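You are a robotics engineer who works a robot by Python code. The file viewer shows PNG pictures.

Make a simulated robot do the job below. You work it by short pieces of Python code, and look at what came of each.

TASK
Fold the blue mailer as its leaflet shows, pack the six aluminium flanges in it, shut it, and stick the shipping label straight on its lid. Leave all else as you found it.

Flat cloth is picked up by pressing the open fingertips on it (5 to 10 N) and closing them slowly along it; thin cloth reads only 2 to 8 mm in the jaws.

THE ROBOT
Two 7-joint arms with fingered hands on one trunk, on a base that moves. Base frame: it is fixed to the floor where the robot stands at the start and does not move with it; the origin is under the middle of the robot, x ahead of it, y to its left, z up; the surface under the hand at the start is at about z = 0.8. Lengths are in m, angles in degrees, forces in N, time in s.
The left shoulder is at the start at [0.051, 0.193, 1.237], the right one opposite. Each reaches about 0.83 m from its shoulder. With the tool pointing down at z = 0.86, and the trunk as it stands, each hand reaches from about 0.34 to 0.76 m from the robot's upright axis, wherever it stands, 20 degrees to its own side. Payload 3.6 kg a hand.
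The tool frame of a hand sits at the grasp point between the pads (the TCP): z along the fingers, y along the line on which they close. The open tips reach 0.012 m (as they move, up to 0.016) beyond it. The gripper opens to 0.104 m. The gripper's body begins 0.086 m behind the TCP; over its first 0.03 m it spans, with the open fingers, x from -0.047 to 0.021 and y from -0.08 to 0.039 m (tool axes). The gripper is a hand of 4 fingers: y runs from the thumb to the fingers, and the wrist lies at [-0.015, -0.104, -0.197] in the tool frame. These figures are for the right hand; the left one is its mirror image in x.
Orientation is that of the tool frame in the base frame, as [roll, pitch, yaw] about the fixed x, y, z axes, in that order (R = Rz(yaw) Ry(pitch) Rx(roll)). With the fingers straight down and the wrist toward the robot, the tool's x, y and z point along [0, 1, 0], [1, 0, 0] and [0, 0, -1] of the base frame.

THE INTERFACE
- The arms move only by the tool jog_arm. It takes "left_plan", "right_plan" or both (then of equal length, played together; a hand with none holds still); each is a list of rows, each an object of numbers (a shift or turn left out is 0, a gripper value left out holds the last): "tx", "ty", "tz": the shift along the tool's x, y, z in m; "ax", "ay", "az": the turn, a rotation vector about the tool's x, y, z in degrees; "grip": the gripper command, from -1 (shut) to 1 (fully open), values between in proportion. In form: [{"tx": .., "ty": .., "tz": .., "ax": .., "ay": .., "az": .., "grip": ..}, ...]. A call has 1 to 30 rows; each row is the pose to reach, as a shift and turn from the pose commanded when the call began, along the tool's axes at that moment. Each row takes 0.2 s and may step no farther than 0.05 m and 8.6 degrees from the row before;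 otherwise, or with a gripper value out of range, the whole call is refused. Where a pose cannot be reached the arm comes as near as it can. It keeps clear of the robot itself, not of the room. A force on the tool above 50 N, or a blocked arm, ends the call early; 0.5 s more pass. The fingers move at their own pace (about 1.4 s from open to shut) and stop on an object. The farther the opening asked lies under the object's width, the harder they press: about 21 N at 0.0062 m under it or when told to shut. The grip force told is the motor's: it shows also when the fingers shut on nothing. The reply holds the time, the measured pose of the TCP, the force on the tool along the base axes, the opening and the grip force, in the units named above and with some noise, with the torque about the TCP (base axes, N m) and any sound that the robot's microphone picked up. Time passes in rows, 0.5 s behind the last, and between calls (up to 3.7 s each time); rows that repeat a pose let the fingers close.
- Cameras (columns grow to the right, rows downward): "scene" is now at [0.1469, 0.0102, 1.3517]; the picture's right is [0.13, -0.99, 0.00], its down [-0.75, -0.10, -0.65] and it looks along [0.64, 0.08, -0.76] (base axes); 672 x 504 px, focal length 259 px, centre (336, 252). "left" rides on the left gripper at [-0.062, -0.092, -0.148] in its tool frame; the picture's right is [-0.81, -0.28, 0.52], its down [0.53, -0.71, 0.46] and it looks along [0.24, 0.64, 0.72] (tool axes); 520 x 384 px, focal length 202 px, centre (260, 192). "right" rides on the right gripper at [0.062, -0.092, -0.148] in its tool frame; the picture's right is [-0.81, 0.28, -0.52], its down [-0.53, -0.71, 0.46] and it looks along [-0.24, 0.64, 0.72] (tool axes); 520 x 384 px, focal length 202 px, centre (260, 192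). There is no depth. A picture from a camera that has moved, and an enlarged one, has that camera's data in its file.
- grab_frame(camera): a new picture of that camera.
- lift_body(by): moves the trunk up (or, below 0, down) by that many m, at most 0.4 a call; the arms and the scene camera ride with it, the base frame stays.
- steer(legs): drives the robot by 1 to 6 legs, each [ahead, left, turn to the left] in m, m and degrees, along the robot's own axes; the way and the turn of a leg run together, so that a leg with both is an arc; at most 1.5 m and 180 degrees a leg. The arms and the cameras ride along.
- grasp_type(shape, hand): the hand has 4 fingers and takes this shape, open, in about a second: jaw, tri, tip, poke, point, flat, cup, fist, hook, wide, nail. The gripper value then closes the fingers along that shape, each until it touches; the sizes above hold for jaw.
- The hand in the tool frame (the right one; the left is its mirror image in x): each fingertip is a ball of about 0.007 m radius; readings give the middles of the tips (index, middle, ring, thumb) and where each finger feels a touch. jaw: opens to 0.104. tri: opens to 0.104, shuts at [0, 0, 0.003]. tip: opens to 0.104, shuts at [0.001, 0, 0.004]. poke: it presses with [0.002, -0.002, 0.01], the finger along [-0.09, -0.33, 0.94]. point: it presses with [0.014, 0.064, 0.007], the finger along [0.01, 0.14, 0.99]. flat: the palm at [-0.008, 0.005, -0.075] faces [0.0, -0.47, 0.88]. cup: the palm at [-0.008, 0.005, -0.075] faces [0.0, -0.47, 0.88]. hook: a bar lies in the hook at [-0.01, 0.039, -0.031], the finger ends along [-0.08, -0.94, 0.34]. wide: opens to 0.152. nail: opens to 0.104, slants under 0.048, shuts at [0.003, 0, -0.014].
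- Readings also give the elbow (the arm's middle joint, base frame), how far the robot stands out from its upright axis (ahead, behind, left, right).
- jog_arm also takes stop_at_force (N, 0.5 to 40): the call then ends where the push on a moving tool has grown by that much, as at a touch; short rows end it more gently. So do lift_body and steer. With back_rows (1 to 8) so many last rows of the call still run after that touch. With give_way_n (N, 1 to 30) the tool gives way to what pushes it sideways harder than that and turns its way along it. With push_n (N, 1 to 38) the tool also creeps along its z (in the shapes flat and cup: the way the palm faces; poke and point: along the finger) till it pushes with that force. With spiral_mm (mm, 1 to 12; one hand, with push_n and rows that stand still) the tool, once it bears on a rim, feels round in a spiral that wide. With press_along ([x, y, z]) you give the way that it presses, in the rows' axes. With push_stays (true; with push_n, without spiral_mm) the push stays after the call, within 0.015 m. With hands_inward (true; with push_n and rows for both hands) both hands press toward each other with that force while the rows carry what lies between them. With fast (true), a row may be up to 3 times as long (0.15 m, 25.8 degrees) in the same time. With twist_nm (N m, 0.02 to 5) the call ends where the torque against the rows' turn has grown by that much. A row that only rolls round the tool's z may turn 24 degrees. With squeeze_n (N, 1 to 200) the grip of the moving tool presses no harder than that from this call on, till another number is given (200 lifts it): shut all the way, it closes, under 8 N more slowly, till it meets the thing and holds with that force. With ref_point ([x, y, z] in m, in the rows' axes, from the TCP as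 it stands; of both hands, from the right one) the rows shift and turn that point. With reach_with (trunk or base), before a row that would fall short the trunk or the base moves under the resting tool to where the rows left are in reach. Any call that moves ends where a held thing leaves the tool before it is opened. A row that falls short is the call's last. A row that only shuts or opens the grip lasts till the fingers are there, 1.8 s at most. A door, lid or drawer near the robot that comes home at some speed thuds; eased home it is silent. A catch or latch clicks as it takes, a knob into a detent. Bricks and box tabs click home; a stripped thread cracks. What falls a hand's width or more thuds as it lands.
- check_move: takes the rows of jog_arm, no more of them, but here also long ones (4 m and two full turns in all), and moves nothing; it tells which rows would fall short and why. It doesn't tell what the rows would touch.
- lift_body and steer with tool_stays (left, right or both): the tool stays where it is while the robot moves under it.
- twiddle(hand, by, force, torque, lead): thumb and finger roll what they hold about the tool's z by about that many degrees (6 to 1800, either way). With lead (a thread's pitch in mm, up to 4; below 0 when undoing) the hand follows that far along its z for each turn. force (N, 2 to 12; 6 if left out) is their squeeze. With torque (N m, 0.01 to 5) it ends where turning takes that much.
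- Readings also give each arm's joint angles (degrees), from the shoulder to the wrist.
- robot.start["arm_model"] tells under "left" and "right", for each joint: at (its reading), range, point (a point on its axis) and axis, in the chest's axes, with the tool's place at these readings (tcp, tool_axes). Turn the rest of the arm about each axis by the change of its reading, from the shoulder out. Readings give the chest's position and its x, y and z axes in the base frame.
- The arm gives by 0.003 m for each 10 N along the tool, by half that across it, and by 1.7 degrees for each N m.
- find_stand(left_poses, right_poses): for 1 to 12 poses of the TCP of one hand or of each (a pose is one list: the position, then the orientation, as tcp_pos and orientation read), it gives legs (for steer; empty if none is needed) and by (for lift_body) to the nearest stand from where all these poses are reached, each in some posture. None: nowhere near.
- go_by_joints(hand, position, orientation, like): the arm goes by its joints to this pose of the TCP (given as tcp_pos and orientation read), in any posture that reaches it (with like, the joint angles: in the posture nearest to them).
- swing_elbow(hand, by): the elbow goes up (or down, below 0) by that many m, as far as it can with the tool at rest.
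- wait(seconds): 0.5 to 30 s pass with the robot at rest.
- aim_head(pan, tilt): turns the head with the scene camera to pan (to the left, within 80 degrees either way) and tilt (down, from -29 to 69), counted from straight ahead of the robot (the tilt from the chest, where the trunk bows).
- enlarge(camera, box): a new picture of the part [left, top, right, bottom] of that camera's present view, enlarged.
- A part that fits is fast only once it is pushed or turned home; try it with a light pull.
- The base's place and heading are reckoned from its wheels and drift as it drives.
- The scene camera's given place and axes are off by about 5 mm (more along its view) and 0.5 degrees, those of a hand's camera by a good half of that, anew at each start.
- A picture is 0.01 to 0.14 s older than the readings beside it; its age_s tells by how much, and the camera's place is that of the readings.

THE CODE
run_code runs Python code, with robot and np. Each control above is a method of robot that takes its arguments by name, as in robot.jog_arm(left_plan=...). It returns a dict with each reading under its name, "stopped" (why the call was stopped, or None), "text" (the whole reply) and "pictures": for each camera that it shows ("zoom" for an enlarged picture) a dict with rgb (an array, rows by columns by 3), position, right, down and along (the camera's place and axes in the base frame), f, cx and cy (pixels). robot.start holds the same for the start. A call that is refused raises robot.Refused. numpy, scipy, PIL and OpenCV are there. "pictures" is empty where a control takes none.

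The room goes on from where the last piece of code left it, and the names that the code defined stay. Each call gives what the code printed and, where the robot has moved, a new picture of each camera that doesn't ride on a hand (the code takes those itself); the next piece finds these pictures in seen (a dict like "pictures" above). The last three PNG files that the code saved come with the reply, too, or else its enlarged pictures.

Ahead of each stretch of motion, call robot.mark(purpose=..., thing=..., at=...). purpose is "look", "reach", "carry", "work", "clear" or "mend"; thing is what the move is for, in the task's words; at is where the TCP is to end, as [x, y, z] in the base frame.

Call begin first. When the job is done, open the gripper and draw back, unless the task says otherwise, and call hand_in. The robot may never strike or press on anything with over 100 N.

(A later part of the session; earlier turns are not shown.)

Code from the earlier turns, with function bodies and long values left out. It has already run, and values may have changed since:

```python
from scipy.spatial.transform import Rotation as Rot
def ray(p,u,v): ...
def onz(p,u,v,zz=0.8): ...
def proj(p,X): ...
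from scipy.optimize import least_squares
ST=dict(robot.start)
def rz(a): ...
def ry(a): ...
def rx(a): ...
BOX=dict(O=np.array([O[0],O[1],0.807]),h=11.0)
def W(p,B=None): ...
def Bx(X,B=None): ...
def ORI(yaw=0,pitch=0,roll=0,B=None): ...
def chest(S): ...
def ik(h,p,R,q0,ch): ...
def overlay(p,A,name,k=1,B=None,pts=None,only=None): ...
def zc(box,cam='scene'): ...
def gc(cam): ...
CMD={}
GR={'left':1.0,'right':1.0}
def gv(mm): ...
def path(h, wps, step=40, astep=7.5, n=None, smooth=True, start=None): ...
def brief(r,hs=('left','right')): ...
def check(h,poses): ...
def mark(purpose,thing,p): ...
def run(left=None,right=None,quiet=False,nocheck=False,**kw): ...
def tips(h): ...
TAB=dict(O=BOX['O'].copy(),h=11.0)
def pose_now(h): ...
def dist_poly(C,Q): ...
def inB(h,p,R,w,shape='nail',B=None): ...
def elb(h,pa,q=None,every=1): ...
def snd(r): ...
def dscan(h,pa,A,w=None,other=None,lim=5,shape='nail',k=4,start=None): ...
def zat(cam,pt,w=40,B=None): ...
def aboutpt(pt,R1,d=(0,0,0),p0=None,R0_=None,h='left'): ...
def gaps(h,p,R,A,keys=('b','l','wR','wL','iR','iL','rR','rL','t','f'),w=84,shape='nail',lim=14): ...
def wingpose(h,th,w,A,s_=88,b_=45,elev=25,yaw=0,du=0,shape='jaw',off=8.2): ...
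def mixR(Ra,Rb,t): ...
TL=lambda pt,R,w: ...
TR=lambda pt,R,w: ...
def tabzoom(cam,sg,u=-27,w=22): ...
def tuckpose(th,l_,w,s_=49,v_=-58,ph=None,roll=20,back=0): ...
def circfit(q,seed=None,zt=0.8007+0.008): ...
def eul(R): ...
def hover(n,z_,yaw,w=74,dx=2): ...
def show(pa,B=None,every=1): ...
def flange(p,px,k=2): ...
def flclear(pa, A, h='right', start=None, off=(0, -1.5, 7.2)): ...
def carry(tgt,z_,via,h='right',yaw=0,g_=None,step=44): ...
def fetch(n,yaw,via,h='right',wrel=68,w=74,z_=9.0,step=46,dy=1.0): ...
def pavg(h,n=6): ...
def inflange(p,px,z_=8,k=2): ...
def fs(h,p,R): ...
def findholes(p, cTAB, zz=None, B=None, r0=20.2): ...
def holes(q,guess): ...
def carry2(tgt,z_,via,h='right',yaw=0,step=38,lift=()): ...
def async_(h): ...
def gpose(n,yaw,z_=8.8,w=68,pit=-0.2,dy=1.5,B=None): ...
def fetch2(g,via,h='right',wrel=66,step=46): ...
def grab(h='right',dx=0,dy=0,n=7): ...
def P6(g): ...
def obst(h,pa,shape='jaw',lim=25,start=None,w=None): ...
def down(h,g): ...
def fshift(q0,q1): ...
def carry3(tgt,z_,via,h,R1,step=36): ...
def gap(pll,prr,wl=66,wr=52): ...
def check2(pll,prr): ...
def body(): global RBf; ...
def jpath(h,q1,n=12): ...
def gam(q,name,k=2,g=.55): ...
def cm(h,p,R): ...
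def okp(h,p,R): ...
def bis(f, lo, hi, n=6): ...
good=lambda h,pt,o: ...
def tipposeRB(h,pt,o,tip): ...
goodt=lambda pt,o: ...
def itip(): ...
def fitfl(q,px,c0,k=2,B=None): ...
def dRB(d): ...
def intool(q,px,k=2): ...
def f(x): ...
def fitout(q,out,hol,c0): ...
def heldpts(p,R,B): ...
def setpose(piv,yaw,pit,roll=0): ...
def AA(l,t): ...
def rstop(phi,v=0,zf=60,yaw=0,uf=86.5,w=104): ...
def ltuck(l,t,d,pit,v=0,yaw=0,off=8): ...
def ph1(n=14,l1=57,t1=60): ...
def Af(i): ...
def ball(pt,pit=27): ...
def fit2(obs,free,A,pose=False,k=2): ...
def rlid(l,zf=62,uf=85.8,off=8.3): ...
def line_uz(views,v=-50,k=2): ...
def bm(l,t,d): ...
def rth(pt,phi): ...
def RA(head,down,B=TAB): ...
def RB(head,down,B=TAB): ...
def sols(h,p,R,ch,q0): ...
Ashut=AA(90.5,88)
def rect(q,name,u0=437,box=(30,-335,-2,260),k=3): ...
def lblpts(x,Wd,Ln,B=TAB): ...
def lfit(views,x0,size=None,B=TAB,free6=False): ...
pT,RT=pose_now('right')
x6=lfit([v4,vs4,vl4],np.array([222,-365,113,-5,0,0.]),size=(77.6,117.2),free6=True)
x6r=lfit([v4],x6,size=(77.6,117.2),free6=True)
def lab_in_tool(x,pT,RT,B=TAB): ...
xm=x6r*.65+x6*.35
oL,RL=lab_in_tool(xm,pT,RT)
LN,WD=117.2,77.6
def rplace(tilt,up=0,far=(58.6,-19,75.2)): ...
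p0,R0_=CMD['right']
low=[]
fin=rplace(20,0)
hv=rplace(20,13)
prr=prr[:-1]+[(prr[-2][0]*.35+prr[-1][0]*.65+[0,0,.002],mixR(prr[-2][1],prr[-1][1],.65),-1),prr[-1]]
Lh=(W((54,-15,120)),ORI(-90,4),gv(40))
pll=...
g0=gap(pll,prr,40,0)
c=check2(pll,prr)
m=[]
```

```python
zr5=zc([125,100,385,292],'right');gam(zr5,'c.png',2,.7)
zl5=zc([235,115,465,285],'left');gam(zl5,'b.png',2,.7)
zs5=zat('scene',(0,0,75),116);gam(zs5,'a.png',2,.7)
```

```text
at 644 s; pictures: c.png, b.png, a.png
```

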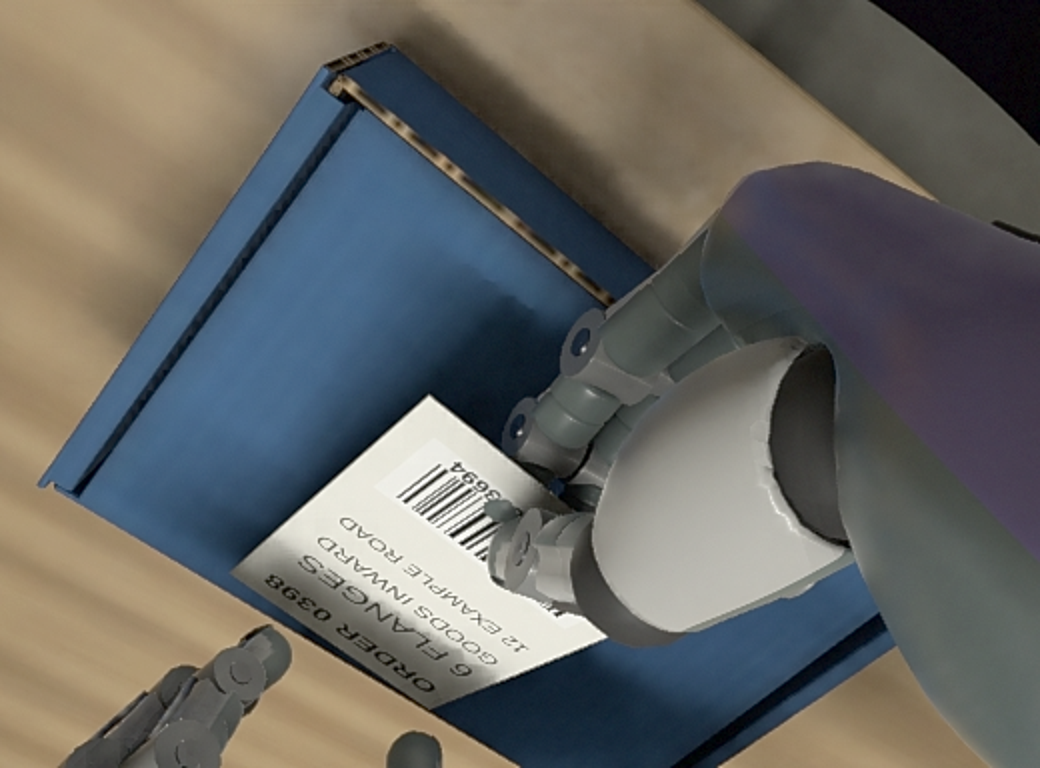

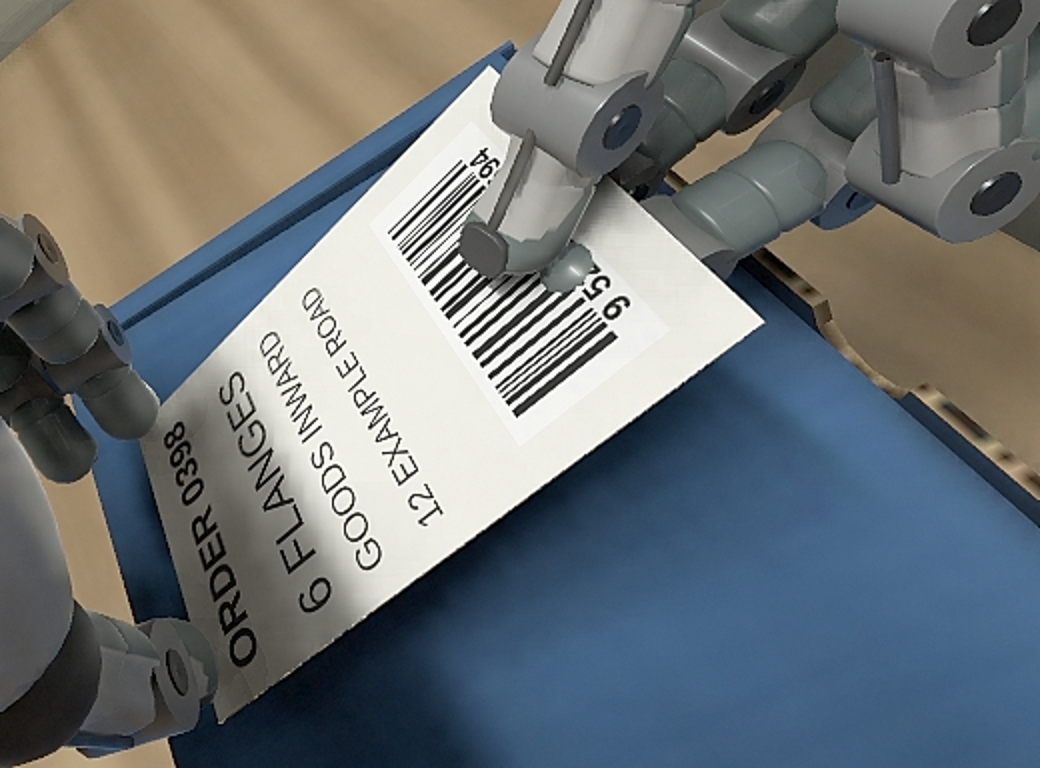

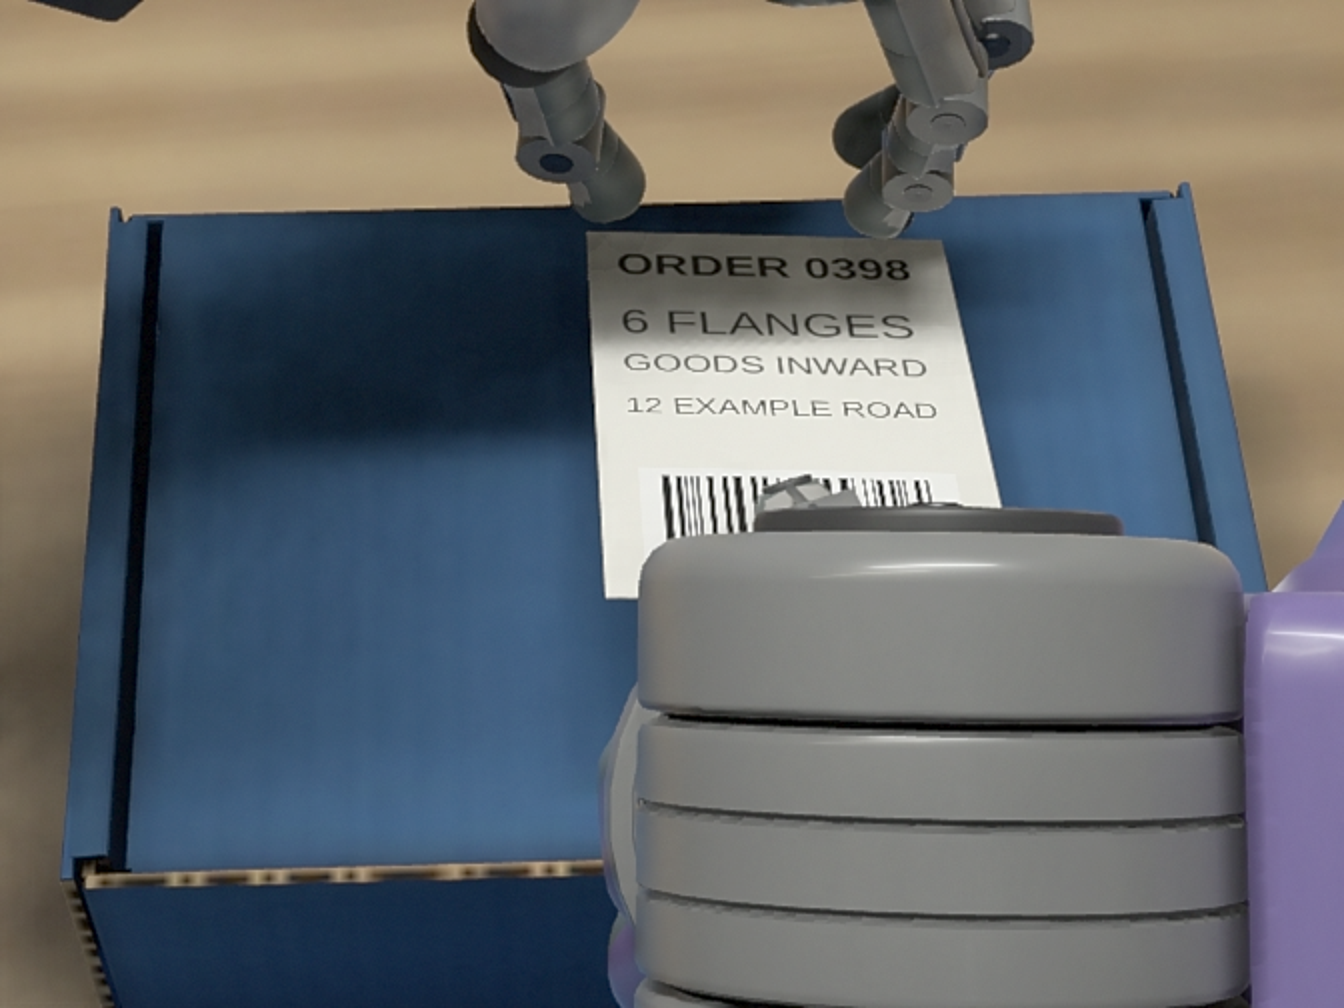

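```python
def camfix(p,pts,lines):
    # shift/turn the camera in the box's plane so that the box's features fit
    def mk(x):
        q=dict(p);Rz=rz(x[2]);q['position']=BOX['O']+Rz@(p['position']-BOX['O'])+rz(BOX['h'])@np.r_[x[:2],0]/1000
        for k in('right','down','along'): q[k]=Rz@p[k]
        return q
    def f(x):
        q=mk(x);r=[]
        for X,px in pts:
            Xw=W(X);r+=list((proj(q,Xw)-np.array(px)/2)*1000*((Xw-q['position'])@q['along'])/q['f'])
        for (a_,b_),px in lines:
            o,d=ray(q,px[0]/2,px[1]/2);n=np.cross(d,W(b_)-W(a_));n/=np.linalg.norm(n);r.append(1000*n@(o-W(a_)))
        return np.r_[r,x*.02]
    s=least_squares(f,np.zeros(3));print('cam',s.x.round(2),s.fun[:-3].round(1));return mk(s.x)
back=((78,-100,75),(78,100,75));lidR=((70,-108,75),(-70,-108,71.5));lidL=((70,108,75),(-70,108,71.5));frontO=((-78.7,-100,73.3),(-78.7,100,73.3))
wallR=((70,-119,76.5),(-70,-119,76.5));wallL=((70,119,76.5),(-70,119,76.5))
cs=camfix(zs5,[],[(back,(200,215)),(back,(1100,194)),(lidL,(160,260)),(lidL,(126,850)),(lidR,(1144,230)),(lidR,(1198,535)),(frontO,(100,888)),(frontO,(590,874))])
cr=camfix(zr5,[],[(back,(95,515)),(back,(510,760)),(lidR,(90,486)),(lidR,(352,120)),(frontO,(360,87)),(frontO,(605,292))])
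cl=camfix(zl5,[((-78.7,0,73.3),(874.5,344))],[(back,(97,480)),(back,(172,755)),(wallR,(115,302)),(wallR,(480,58)),(frontO,(1030,470))])
V=[(cs,[(586,232),(943,239),None,(606,598)],.7),(cr,[(430,710),(231,573),(430,395),None],1),(cl,[(221,722),None,(489,66),(765,322)],1)]
x7=lfit(V,np.array([-52,-19,128,0,20,0.]),B=BOX,free6=True)
print(Bx(lblpts(x7[:6],*x7[6:],BOX)).round(1))
```

```text
cam [ 1.33 -0.59  0.48] [-1.1 -0.6  0.2 -0.1  0.2 -0.2  0.6  0.9]
cam [ 0.37 -1.66  0.03] [ 0.1 -0.5 -0.1  0.1 -0.2  0.5]
cam [ 1.69 -0.07  0.69] [ 0.4 -0.5 -0.4 -0.2  0.3 -0.4 -0.1]
[-50.3 -21.8 128.6  -0.4  19.7   2.9  76.2 114.5] res [-0.1 -0.1 -0.3  0.2 -0.4  0.   0.2 -0.3 -0.   0.1 -0.8  0.1 -0.4 -0.2  0.6 -0.  -0.   0. ]
[[ 58.4  15.6  91.8]
 [ 56.6 -60.5  88.2]
 [-51.2 -59.8 126.7]
 [-49.4  16.3 130.4]]
at 644 s; pictures: none, as the robot has not moved
```

```python
LN,WD=114.4,76.2
def correct(x,far,tilt):
    Rl=rz(BOX['h'])@rz(x[3])@ry(x[4])@rx(x[5]);o=W(x[:3]);p,R=CMD['right']
    Rn=rz(BOX['h'])@ry(tilt);on=W(far)-Rn[:,0]*LN/1000
    Dm=Rn@Rl.T;return (on+Dm@(p-o),Dm@R,-1)
print(Bx(CMD['right'][0]),Bx(pose_now('right')[0]))
pa=[correct(x7,(57.3,-20,z_),19.8) for z_ in (84,78,75.5,74)]
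for p,R,_ in pa[-1:]: print(Bx(p).round(1),{n:Bx(p+R@np.array(c_)/1000).round(1) for n,c_ in [('tip',(-9,5,4)),('dip',(-9,22,-8)),('pip',(-9,37,-33))]})
mark('carry','shipping label',pa[-1][0])
r=run(right=pa);snd(r);print(ST['right_fingertips'])
zr6=zc([125,100,385,292],'right');gam(zr6,'c.png',2,.7)
zl6=zc([235,115,465,285],'left');gam(zl6,'b.png',2,.7)
zs6=zat('scene',(0,0,75),116);gam(zs6,'a.png',2,.7)
```

```text
[-40.9837 -20.5988 122.8211] [-40.4154 -20.3929 123.5352]
[-41.  -18.9 106.9] {'tip': array([-40.4, -10.2, 100.1]), 'dip': array([-58.5, -12.5,  90.1]), 'pip': array([-87.4, -15.3,  87.6])}
  > right joints allow a turn about the tool's z of: [140.0, -80.0]
  > stops so far: 3, the hardest at 62 N
right B [-40.5 -15.4 107.8] F [-0.2 -0.2 -0.3] w 0.0 gf 7.9 err [0.5 3.5 0.9] 0.5 elb [-188. -292.  281.] {'touch': [[0.0088, 0.0005, 0.0037], [-0.0073, -0.001, 0.003], None, [0.0, 0.0001, 0.0034]]}
SOUND: []
[[0.0084, 0.006, 0.004], [-0.0088, 0.0042, 0.0023], [-0.0255, -0.0044, -0.066], [-0.0005, -0.0069, 0.002]]
at 645 s; pictures: scene, c.png, b.png, a.png
```

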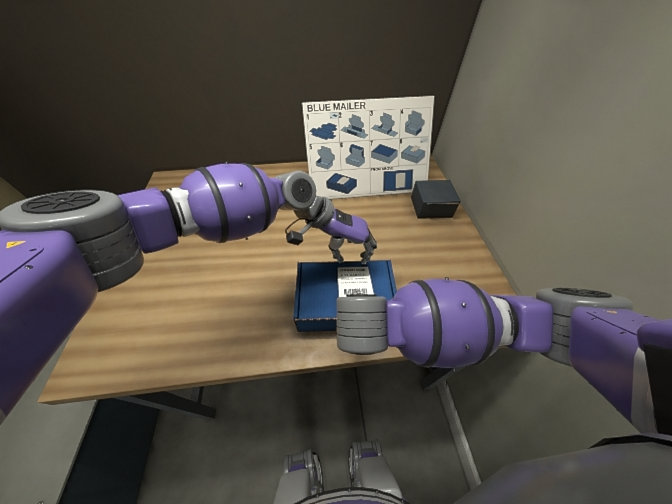

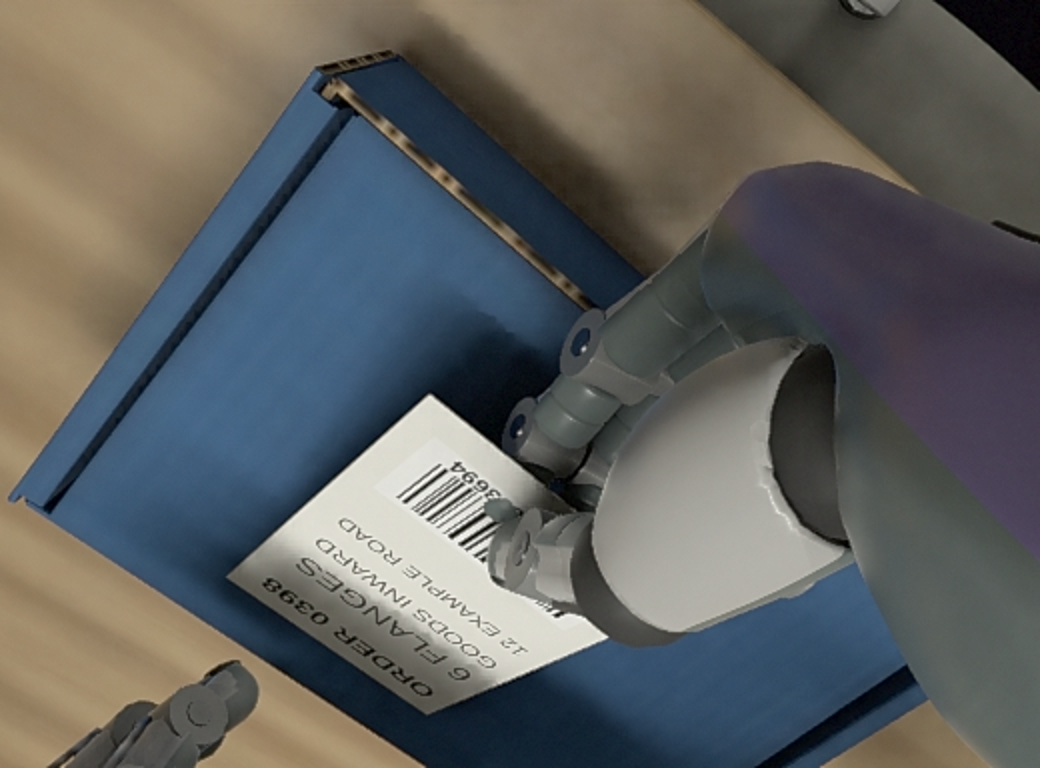

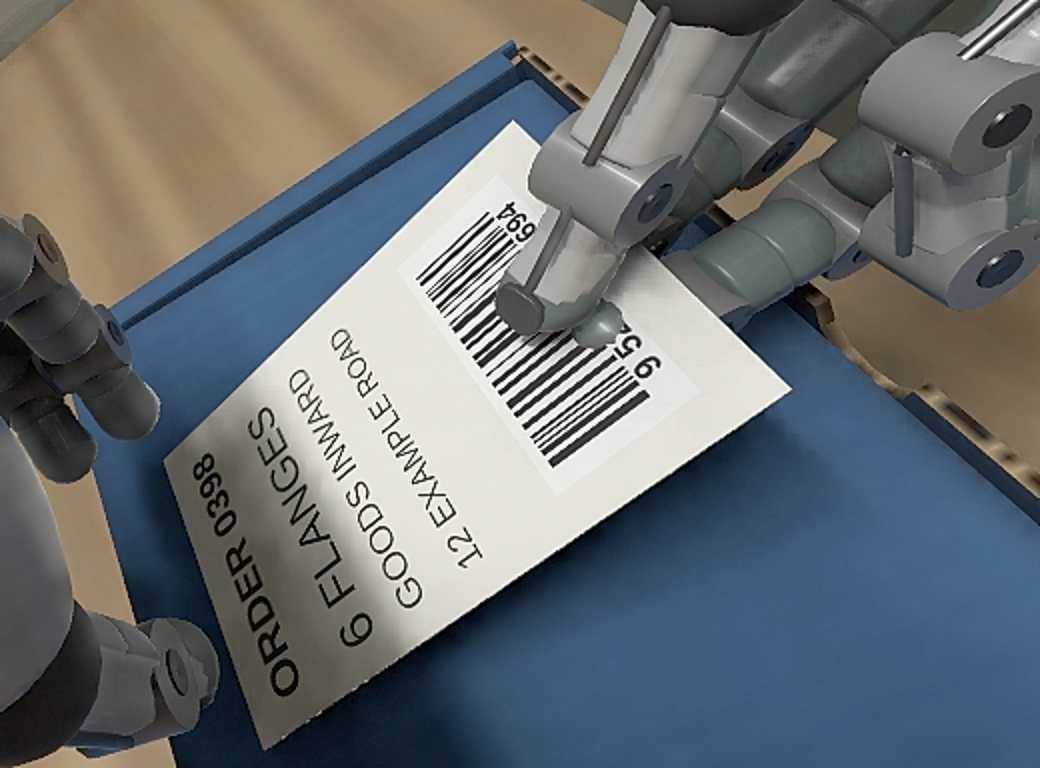

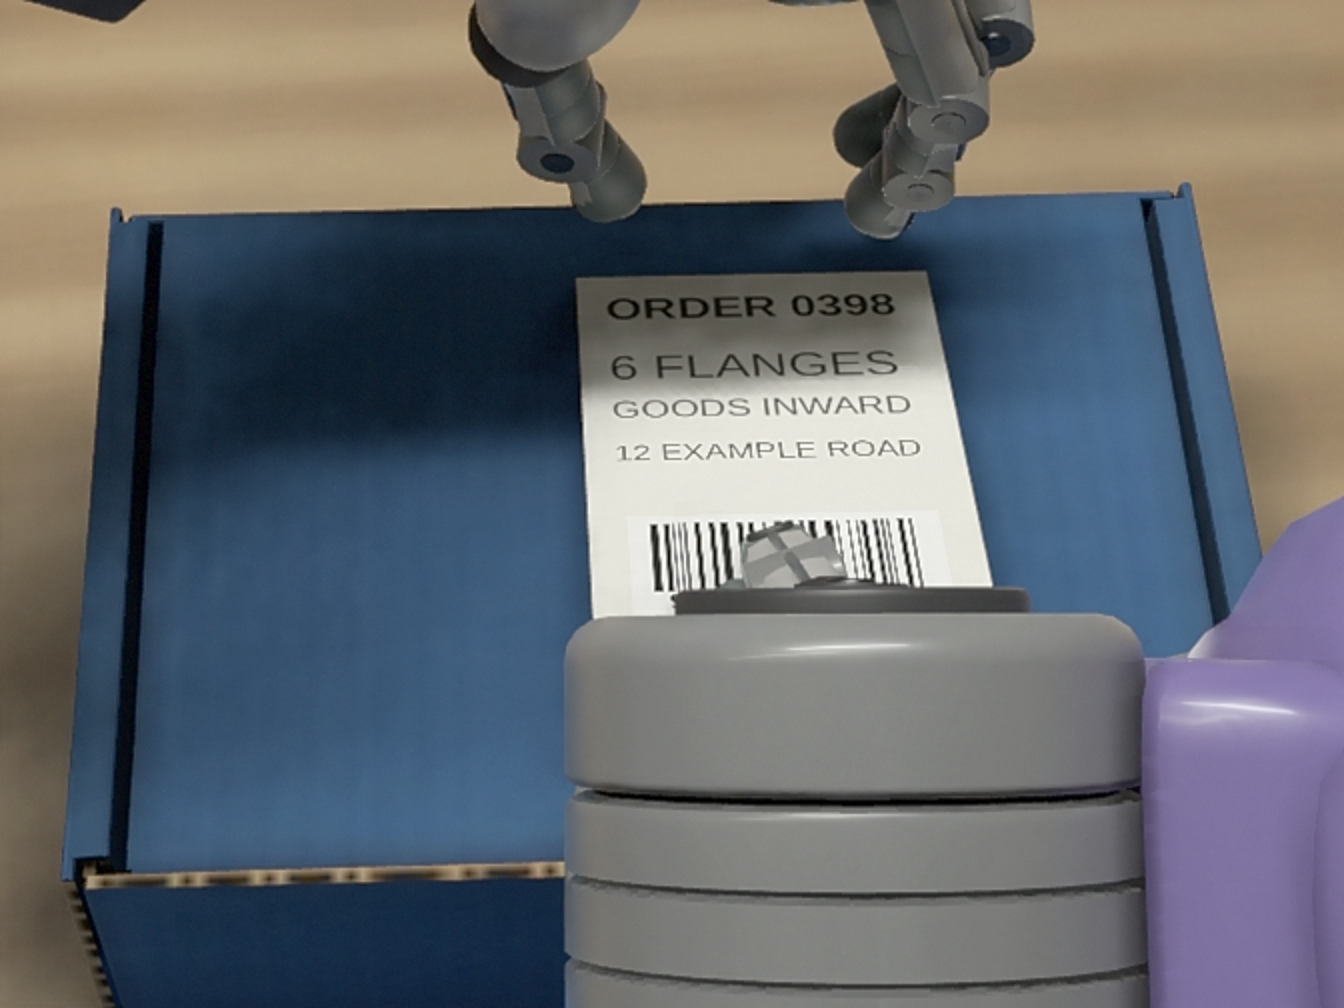

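```python
cs=camfix(zs6,[],[(back,(200,215)),(back,(1100,194)),(lidL,(160,260)),(lidL,(127,850)),(lidR,(1144,230)),(lidR,(1212,615)),(frontO,(100,888)),(frontO,(555,876))])
cr=camfix(zr6,[],[(back,(65,528)),(back,(425,762)),(lidR,(57,504)),(lidR,(347,123)),(frontO,(355,91)),(frontO,(590,303))])
cl=camfix(zl6,[((-78.7,0,73.3),(874.5,344))],[(back,(97,480)),(back,(172,755)),(wallR,(115,302)),(wallR,(480,58)),(frontO,(1030,470))])
V=[(cs,[(576,278),(926,270),None,None],.7),(cr,[(428,714),(227,577),(430,395),None],1),(cl,[(267,750),(164,462),(513,121),(791,389)],1)]
x8=lfit(V,np.array([-52,-19,113,0,20,0.]),size=(WD,LN),B=BOX,free6=True)
print(Bx(lblpts(x8[:6],WD,LN,BOX)).round(1))
print(Bx(tips('left')).round(1),ST['left_fingertips'],Bx(pose_now('right')[0]),Bx(CMD['right'][0]))
```

```text
cam [ 1.26 -0.56  0.46] [-1.  -0.6  0.2 -0.3  0.3 -0.2  0.7  0.8]
cam [-0.29 -1.23  0.15] [-0.5 -1.3 -0.3  0.3  0.1  1.2]
cam [1.41 0.11 0.64] [ 0.4 -0.5 -0.4 -0.3  0.3 -0.3 -0.1]
[-50.9 -19.5 112.8  -0.2  19.   -0.1] res [-0.5  0.1 -0.4  0.2  0.2 -0.2  0.2 -0.  -0.6 -0.2 -0.6 -0.  -0.  -0.5  0.1 -0.1  0.   0.4]
[[ 57.4  18.3  75.5]
 [ 57.2 -57.9  75.7]
 [-50.9 -57.6 112.9]
 [-50.8  18.6 112.7]]
[[ 45.1 -41.  114.4]
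 [ 63.1 -41.8 114.6]
 [ 78.3  -3.2 172.7]
 [ 53.7  12.7 111.8]] [[-0.0086, 0.0264, 0.0044], [0.0094, 0.0272, 0.0043], [0.0246, -0.0074, -0.0563], [0.0, -0.0274, 0.0033]] [-39.9413 -18.5056 107.6459] [-41.0327 -18.9055 106.9382]
at 645 s; pictures: none, as the robot has not moved
```

```python
async_('left');p,R=CMD['left'];b=Bx(p);print(b)
pa=[(W(b+d),R,GR['left']) for d in [(-1,-3.5,-11),(-1.5,-5,-21)]]
mark('work','shipping label',W(b+(-1.5,-5,-27.5)))
r=run(left=pa,quiet=True)
r=run(left=[(W(b+(-1.5,-5,-26)),R,GR['left']),(W(b+(-1.5,-5,-31)),R,GR['left'])],stop_at_force=2.5);snd(r);brief(r,['right'])
print(Bx(tips('left')).round(1),ST['right_fingertips'])
zr7=zc([125,100,385,292],'right');gam(zr7,'c.png',2,.7)
zl7=zc([200,100,460,292],'left');gam(zl7,'b.png',2,.7)
```

```text
[ 53.8836 -15.6921 118.4408]
STOPPED: stopped in row 2 (left hand): the force on the tool changed by as much as was asked; the commanded pose now lies on the row's line, as far along as the tool got
  > left joints allow a turn about the tool's z of: [40.0, -10.0]
  > stops so far: 3, the hardest at 62 N
  > stopped in row 2 (left hand): the force on the tool changed by as much as was asked; the commanded pose now lies on the row's line, as far along as the tool got
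left B [ 53.9 -20.8  91.8] F [-0.4 -1.   1.4] w 0.0378 gf 0.1 err [-0.1 -0.1  0.4] 0.0 elb [-122.  293.  383.] {'touch': [None, None, None, [-0.0034, -0.0318, 0.0125]]}
SOUND: []
STOPPED: stopped in row 2 (left hand): the force on the tool changed by as much as was asked; the commanded pose now lies on the row's line, as far along as the tool got
  > left joints allow a turn about the tool's z of: [40.0, -10.0]
  > stops so far: 3, the hardest at 62 N
  > stopped in row 2 (left hand): the force on the tool changed by as much as was asked; the commanded pose now lies on the row's line, as far along as the tool got
right B [-40.5 -15.8 108.1] F [-0.3 -0.6 -0.6] w 0.0 gf 8.1 err [0.6 3.1 1.2] 0.5 elb [-192. -292.  286.] {'touch': [[0.009, 0.001, 0.0027], [-0.0078, -0.0009, 0.0026], None, [-0.0002, -0.0005, 0.0026]]}
[[ 45.4 -47.5  89.2]
 [ 63.4 -48.3  89.4]
 [ 78.5  -9.6 147.5]
 [ 53.7   7.   87.2]] [[0.0084, 0.006, 0.004], [-0.0088, 0.0042, 0.0023], [-0.0255, -0.0044, -0.066], [0.0012, -0.0059, 0.0016]]
at 648 s; pictures: scene, c.png, b.png
```

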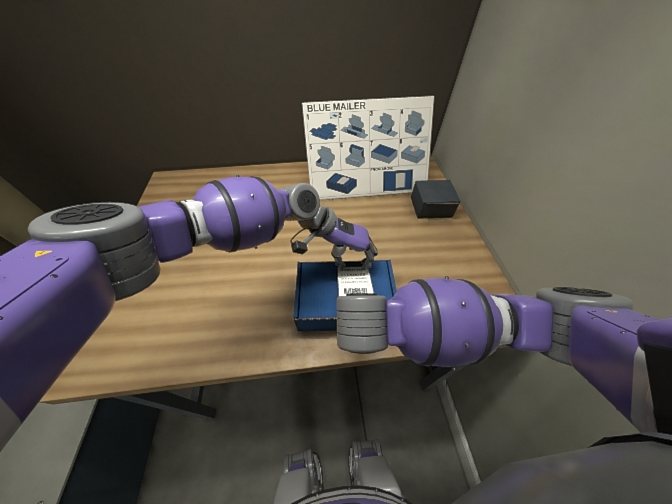

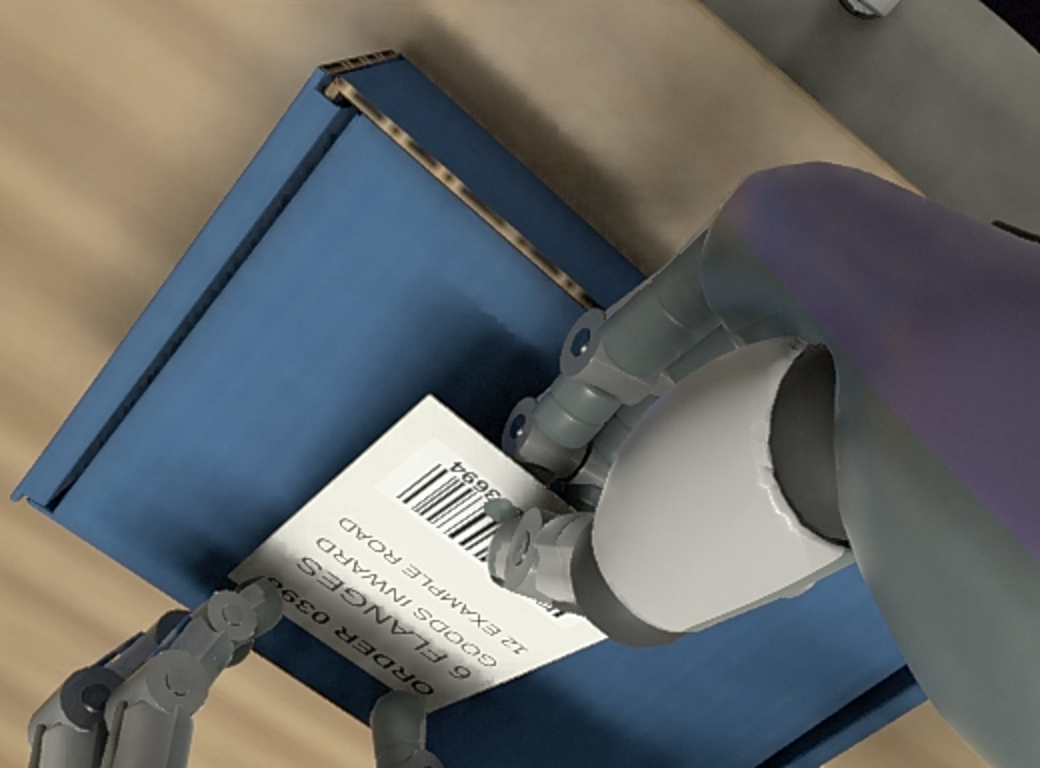

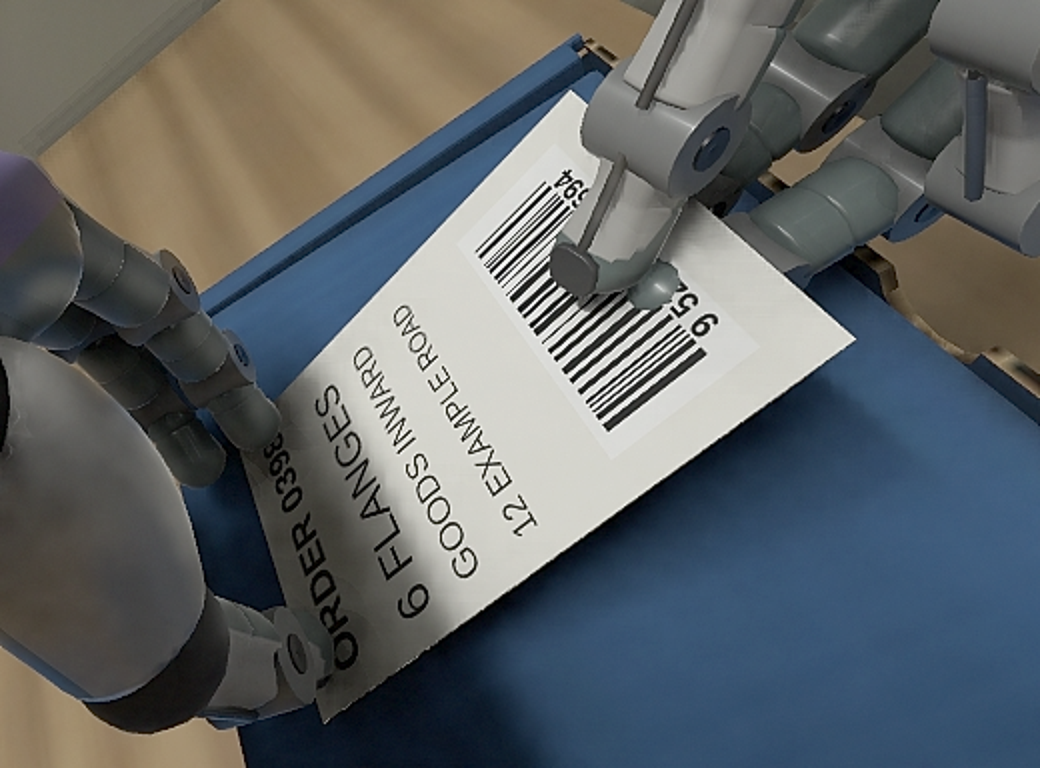

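```python
p,R=CMD['left']
r=run(left=[(p,R,GR['left'])]*2,push_n=3,push_stays=True,nocheck=True)
p,R=CMD['right'];b=Bx(p)
pa=[(p,R,gv(6)),(p,R,gv(10))]+[(W(b+d),R,gv(w)) for d,w in [((-5,0,0),10),((-11,0,0),10),((-17,0,0),10),((-24,0,0),10),((-36,-3,1),12),((-52,-16,4),16),((-62,-45,8),22)]]
c=check('right',pa);print(c)
if c.startswith('every') and not r['stopped']:
    mark('clear','shipping label',pa[-1][0])
    r=run(right=pa,nocheck=True);snd(r);brief(r,['left'])
    zr8=gc('right');gam(zr8,'c.png',2,.7)
    zl8=zc([200,90,500,311],'left');gam(zl8,'b.png',2,.7)
    zs8=zat('scene',(0,0,75),116);gam(zs8,'a.png',2,.7)
```

```text
> left joints allow a turn about the tool's z of: [40.0, -10.0]
  > stops so far: 3, the hardest at 62 N
left B [ 53.5 -19.1  91.6] F [ 0.2 -0.2  2. ] w 0.0394 gf 0.1 err [ 0.  -0.   0.6] 0.0 elb [-119.  295.  384.] {'mean force': [0.78, -0.21, 1.66], 'touch': [None, None, None, [-0.0035, -0.0309, 0.0128]]}
every row is in reach
  > right joints allow a turn about the tool's z of: [100.0, -20.0]
  > stops so far: 3, the hardest at 62 N
right B [-101.8  -62.1  115.9] F [0.1 0.5 0.7] w 0.0229 gf 0.0 err [1.3 1.8 1. ] 0.6 elb [-222. -338.  291.] {}
SOUND: []
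  > right joints allow a turn about the tool's z of: [100.0, -20.0]
  > stops so far: 3, the hardest at 62 N
left B [ 52.1 -19.8  89.6] F [ 0.4 -0.2  1.9] w 0.0384 gf 0.1 err [-1.4 -0.7 -1.4] 0.1 elb [-123.  297.  381.] {'touch': [None, None, None, [-0.0037, -0.0304, 0.0119]]}
at 652 s; pictures: scene, c.png, b.png, a.png
```

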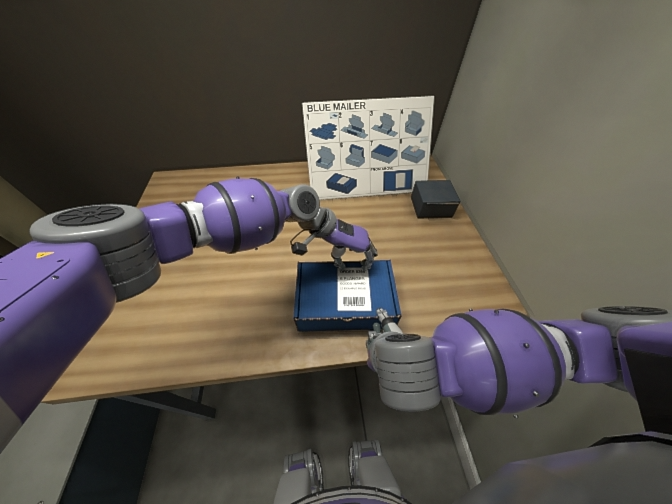

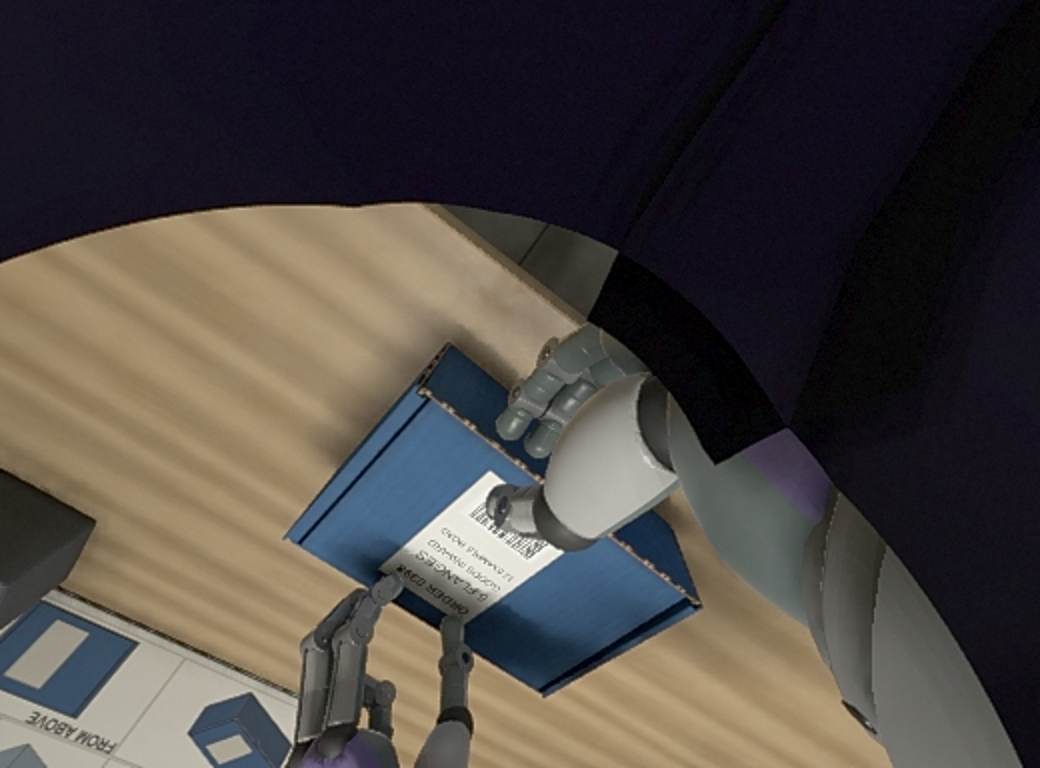

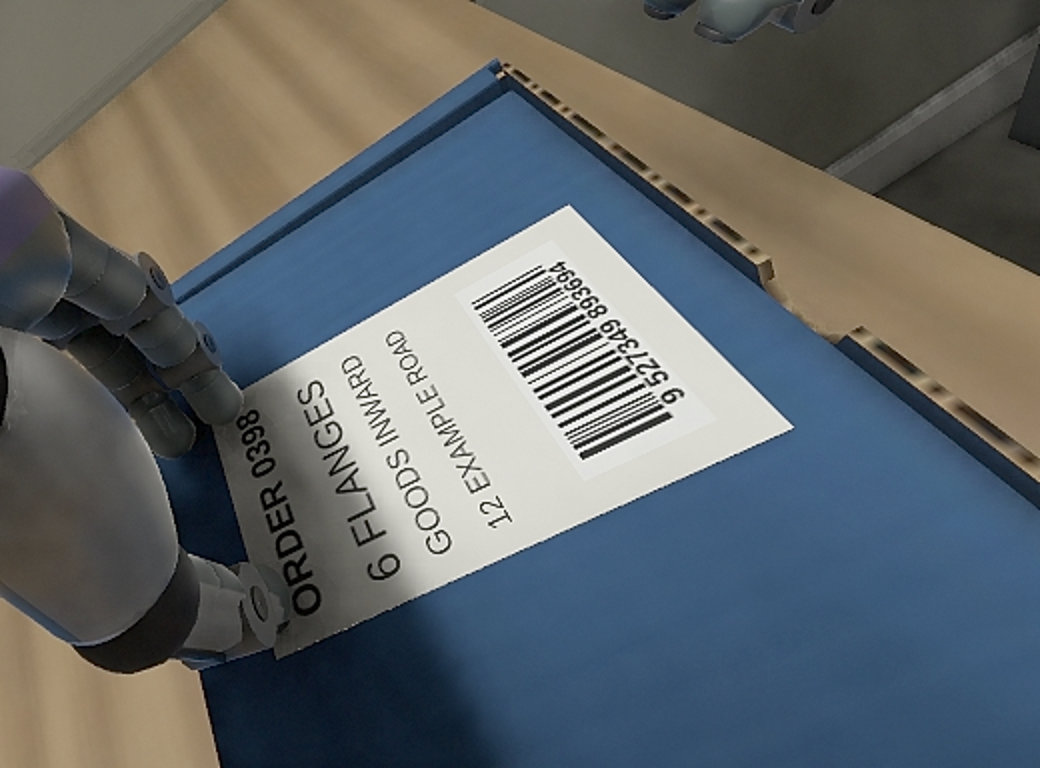

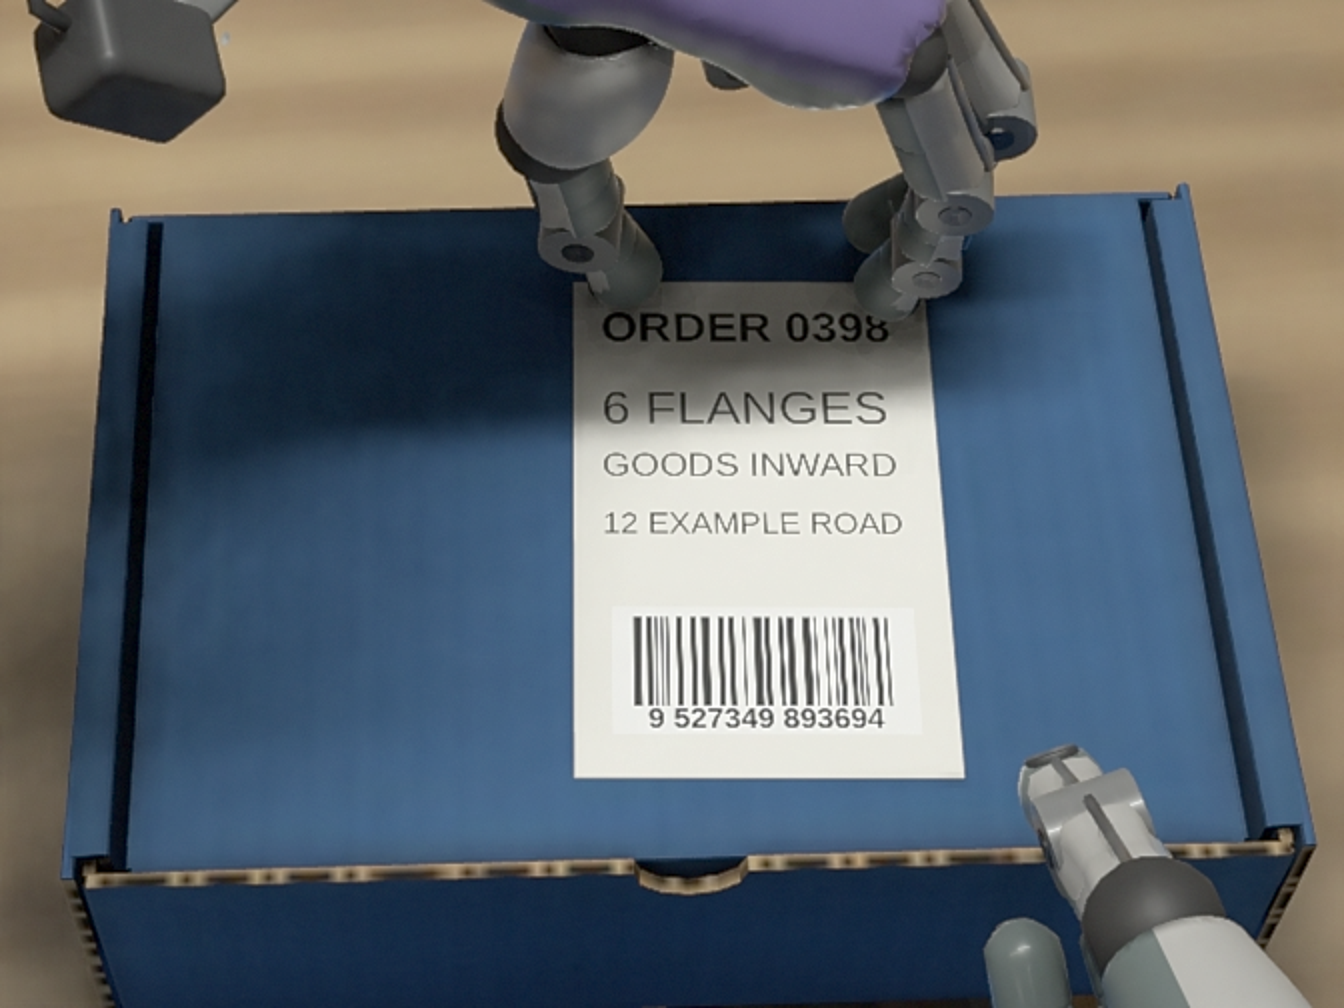

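```python
cs=camfix(zs8,[],[(back,(200,215)),(back,(1100,194.5)),(lidL,(159.5,260)),(lidL,(126,850)),(lidR,(1143,230)),(lidR,(1246,825)),(frontO,(100,889)),(frontO,(1260,854))])
cl=camfix(zl8,[((-78.7,0,73.3),(818,293))],[(back,(204,690)),(back,(219,760)),(wallR,(175,284)),(wallR,(480,68)),(frontO,(1030,460)),(frontO,(530,74))])
V=[(cs,[(572,283),None,(965,778),(574,777)],1),(cl,[(277,659),None,(569,206),(795,427)],1)]
for vv in (V,V[:1],V[1:]):
    x9=lfit(vv,np.array([-57,-19,72,0,-1,0.]),size=(WD,LN),B=BOX,free6=True) if len(vv)>1 else lfit(vv,np.array([-57,-19,72,0.]),size=(WD,LN),B=BOX)
    print(Bx(lblpts(x9[:6],WD,LN,BOX)).round(1))
def lidpt(c,px):
    X=onz(c,px[0]/2,px[1]/2,.803+.073)
    for _ in range(3): X=onz(c,px[0]/2,px[1]/2,.803+(75.5-(77-Bx(X)[0])*4.3/150)/1000)
    return Bx(X)[:2]
def hd(a_,b_): d=a_-b_;return round(float(np.degrees(np.arctan2(d[1],d[0]))),2)
P=[lidpt(cs,x) for x in [(572,283),(574,777),(965,778),(928,330)]];print(np.round(P,1),hd(P[0],P[1]),hd(P[3],P[2]),hd(P[1],P[2])-90)
Q=[lidpt(cs,x) for x in [(159.5,260),(126,850),(1143,230),(1246,825),(200,215),(1100,194.5)]];print(hd(Q[0],Q[1]),hd(Q[2],Q[3]),hd(Q[4],Q[5])-90)
```

```text
cam [ 1.18 -0.71  0.25] [-0.7 -1.   0.1  0.2 -0.2 -0.1  0.6  0.9]
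cam [ 1.51 -2.85  0.4 ] [ 0.6 -0.  -0.8 -0.6  1.  -0.2  1.3 -0.6]
[-58.5 -17.1  71.9  -1.7  -1.3   0.5] res [ 0.5 -0.3  0.3 -0.1  0.5 -0.1  0.   0.7  0.4  0.   0.4  0.2]
[[ 57.   17.6  74.9]
 [ 54.7 -58.6  74.2]
 [-59.6 -55.2  71.6]
 [-57.4  21.   72.2]]
[-61.  -16.1  77.5  -1.9] res [ 0.   0.2  0.3 -0.1 -0.3 -0.2]
[[ 54.6  18.1  77.5]
 [ 52.1 -58.   77.5]
 [-62.3 -54.2  77.5]
 [-59.7  22.   77.5]]
[-58.2 -17.3  72.3  -2.3] res [ 0.3  0.3  0.2 -0.6 -0.5  0.4]
[[ 57.6  16.2  72.3]
 [ 54.6 -59.9  72.3]
 [-59.7 -55.4  72.3]
 [-56.7  20.8  72.3]]
[[ 56.7  18.1]
 [-57.2  21.5]
 [-59.6 -54.8]
 [ 42.5 -58.1]] -1.73 -1.84 -1.8400000000000034
-0.07 0.01 -0.09000000000000341
at 652 s; pictures: none, as the robot has not moved
```

```python
async_('left');p,R=CMD['left'];b=Bx(p);print(b)
Rp=ORI(-90,-0.8);g_=GR['left']
pa=[(W(b+[0,0,5]),R,g_),(W((36,-19.5,96)),mixR(R,Rp,.4),g_),(W((12,-19,94)),mixR(R,Rp,.8),g_),(W((0,-18.5,89)),Rp,g_)]
mark('work','shipping label',W((0,-18.5,85)))
r=run(left=pa,quiet=True)
r=run(left=[(W((0,-18.5,85)),Rp,g_),(W((0,-18.5,81)),Rp,g_)],stop_at_force=1.5);snd(r)
print(Bx(tips('left')).round(1))
zs9=zat('scene',(0,0,75),116);gam(zs9,'a.png',2,.7)
zr9=zc([130,160,370,352],'right');gam(zr9,'c.png',2,.7)
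```

```text
[ 52.7319 -20.1435  88.8146]
STOPPED: stopped in row 2 (left hand): the force on the tool changed by as much as was asked; the commanded pose now lies on the row's line, as far along as the tool got
  > left joints allow a turn about the tool's z of: [70.0, -10.0]
  > stops so far: 3, the hardest at 62 N
  > stopped in row 2 (left hand): the force on the tool changed by as much as was asked; the commanded pose now lies on the row's line, as far along as the tool got
left B [ -0.2 -18.7  85.5] F [ 0.2 -0.4 -0.3] w 0.0391 gf 0.0 err [0. 0. 0.] 0.0 elb [-113.  312.  404.] {'touch': [None, [0.0128, 0.0256, 0.0121], None, None]}
SOUND: []
[[ -9.  -45.   80.8]
 [  9.  -45.9  80.8]
 [ 24.7 -12.2 141.8]
 [ -0.3   9.4  83.2]]
at 654 s; pictures: scene, a.png, c.png
```

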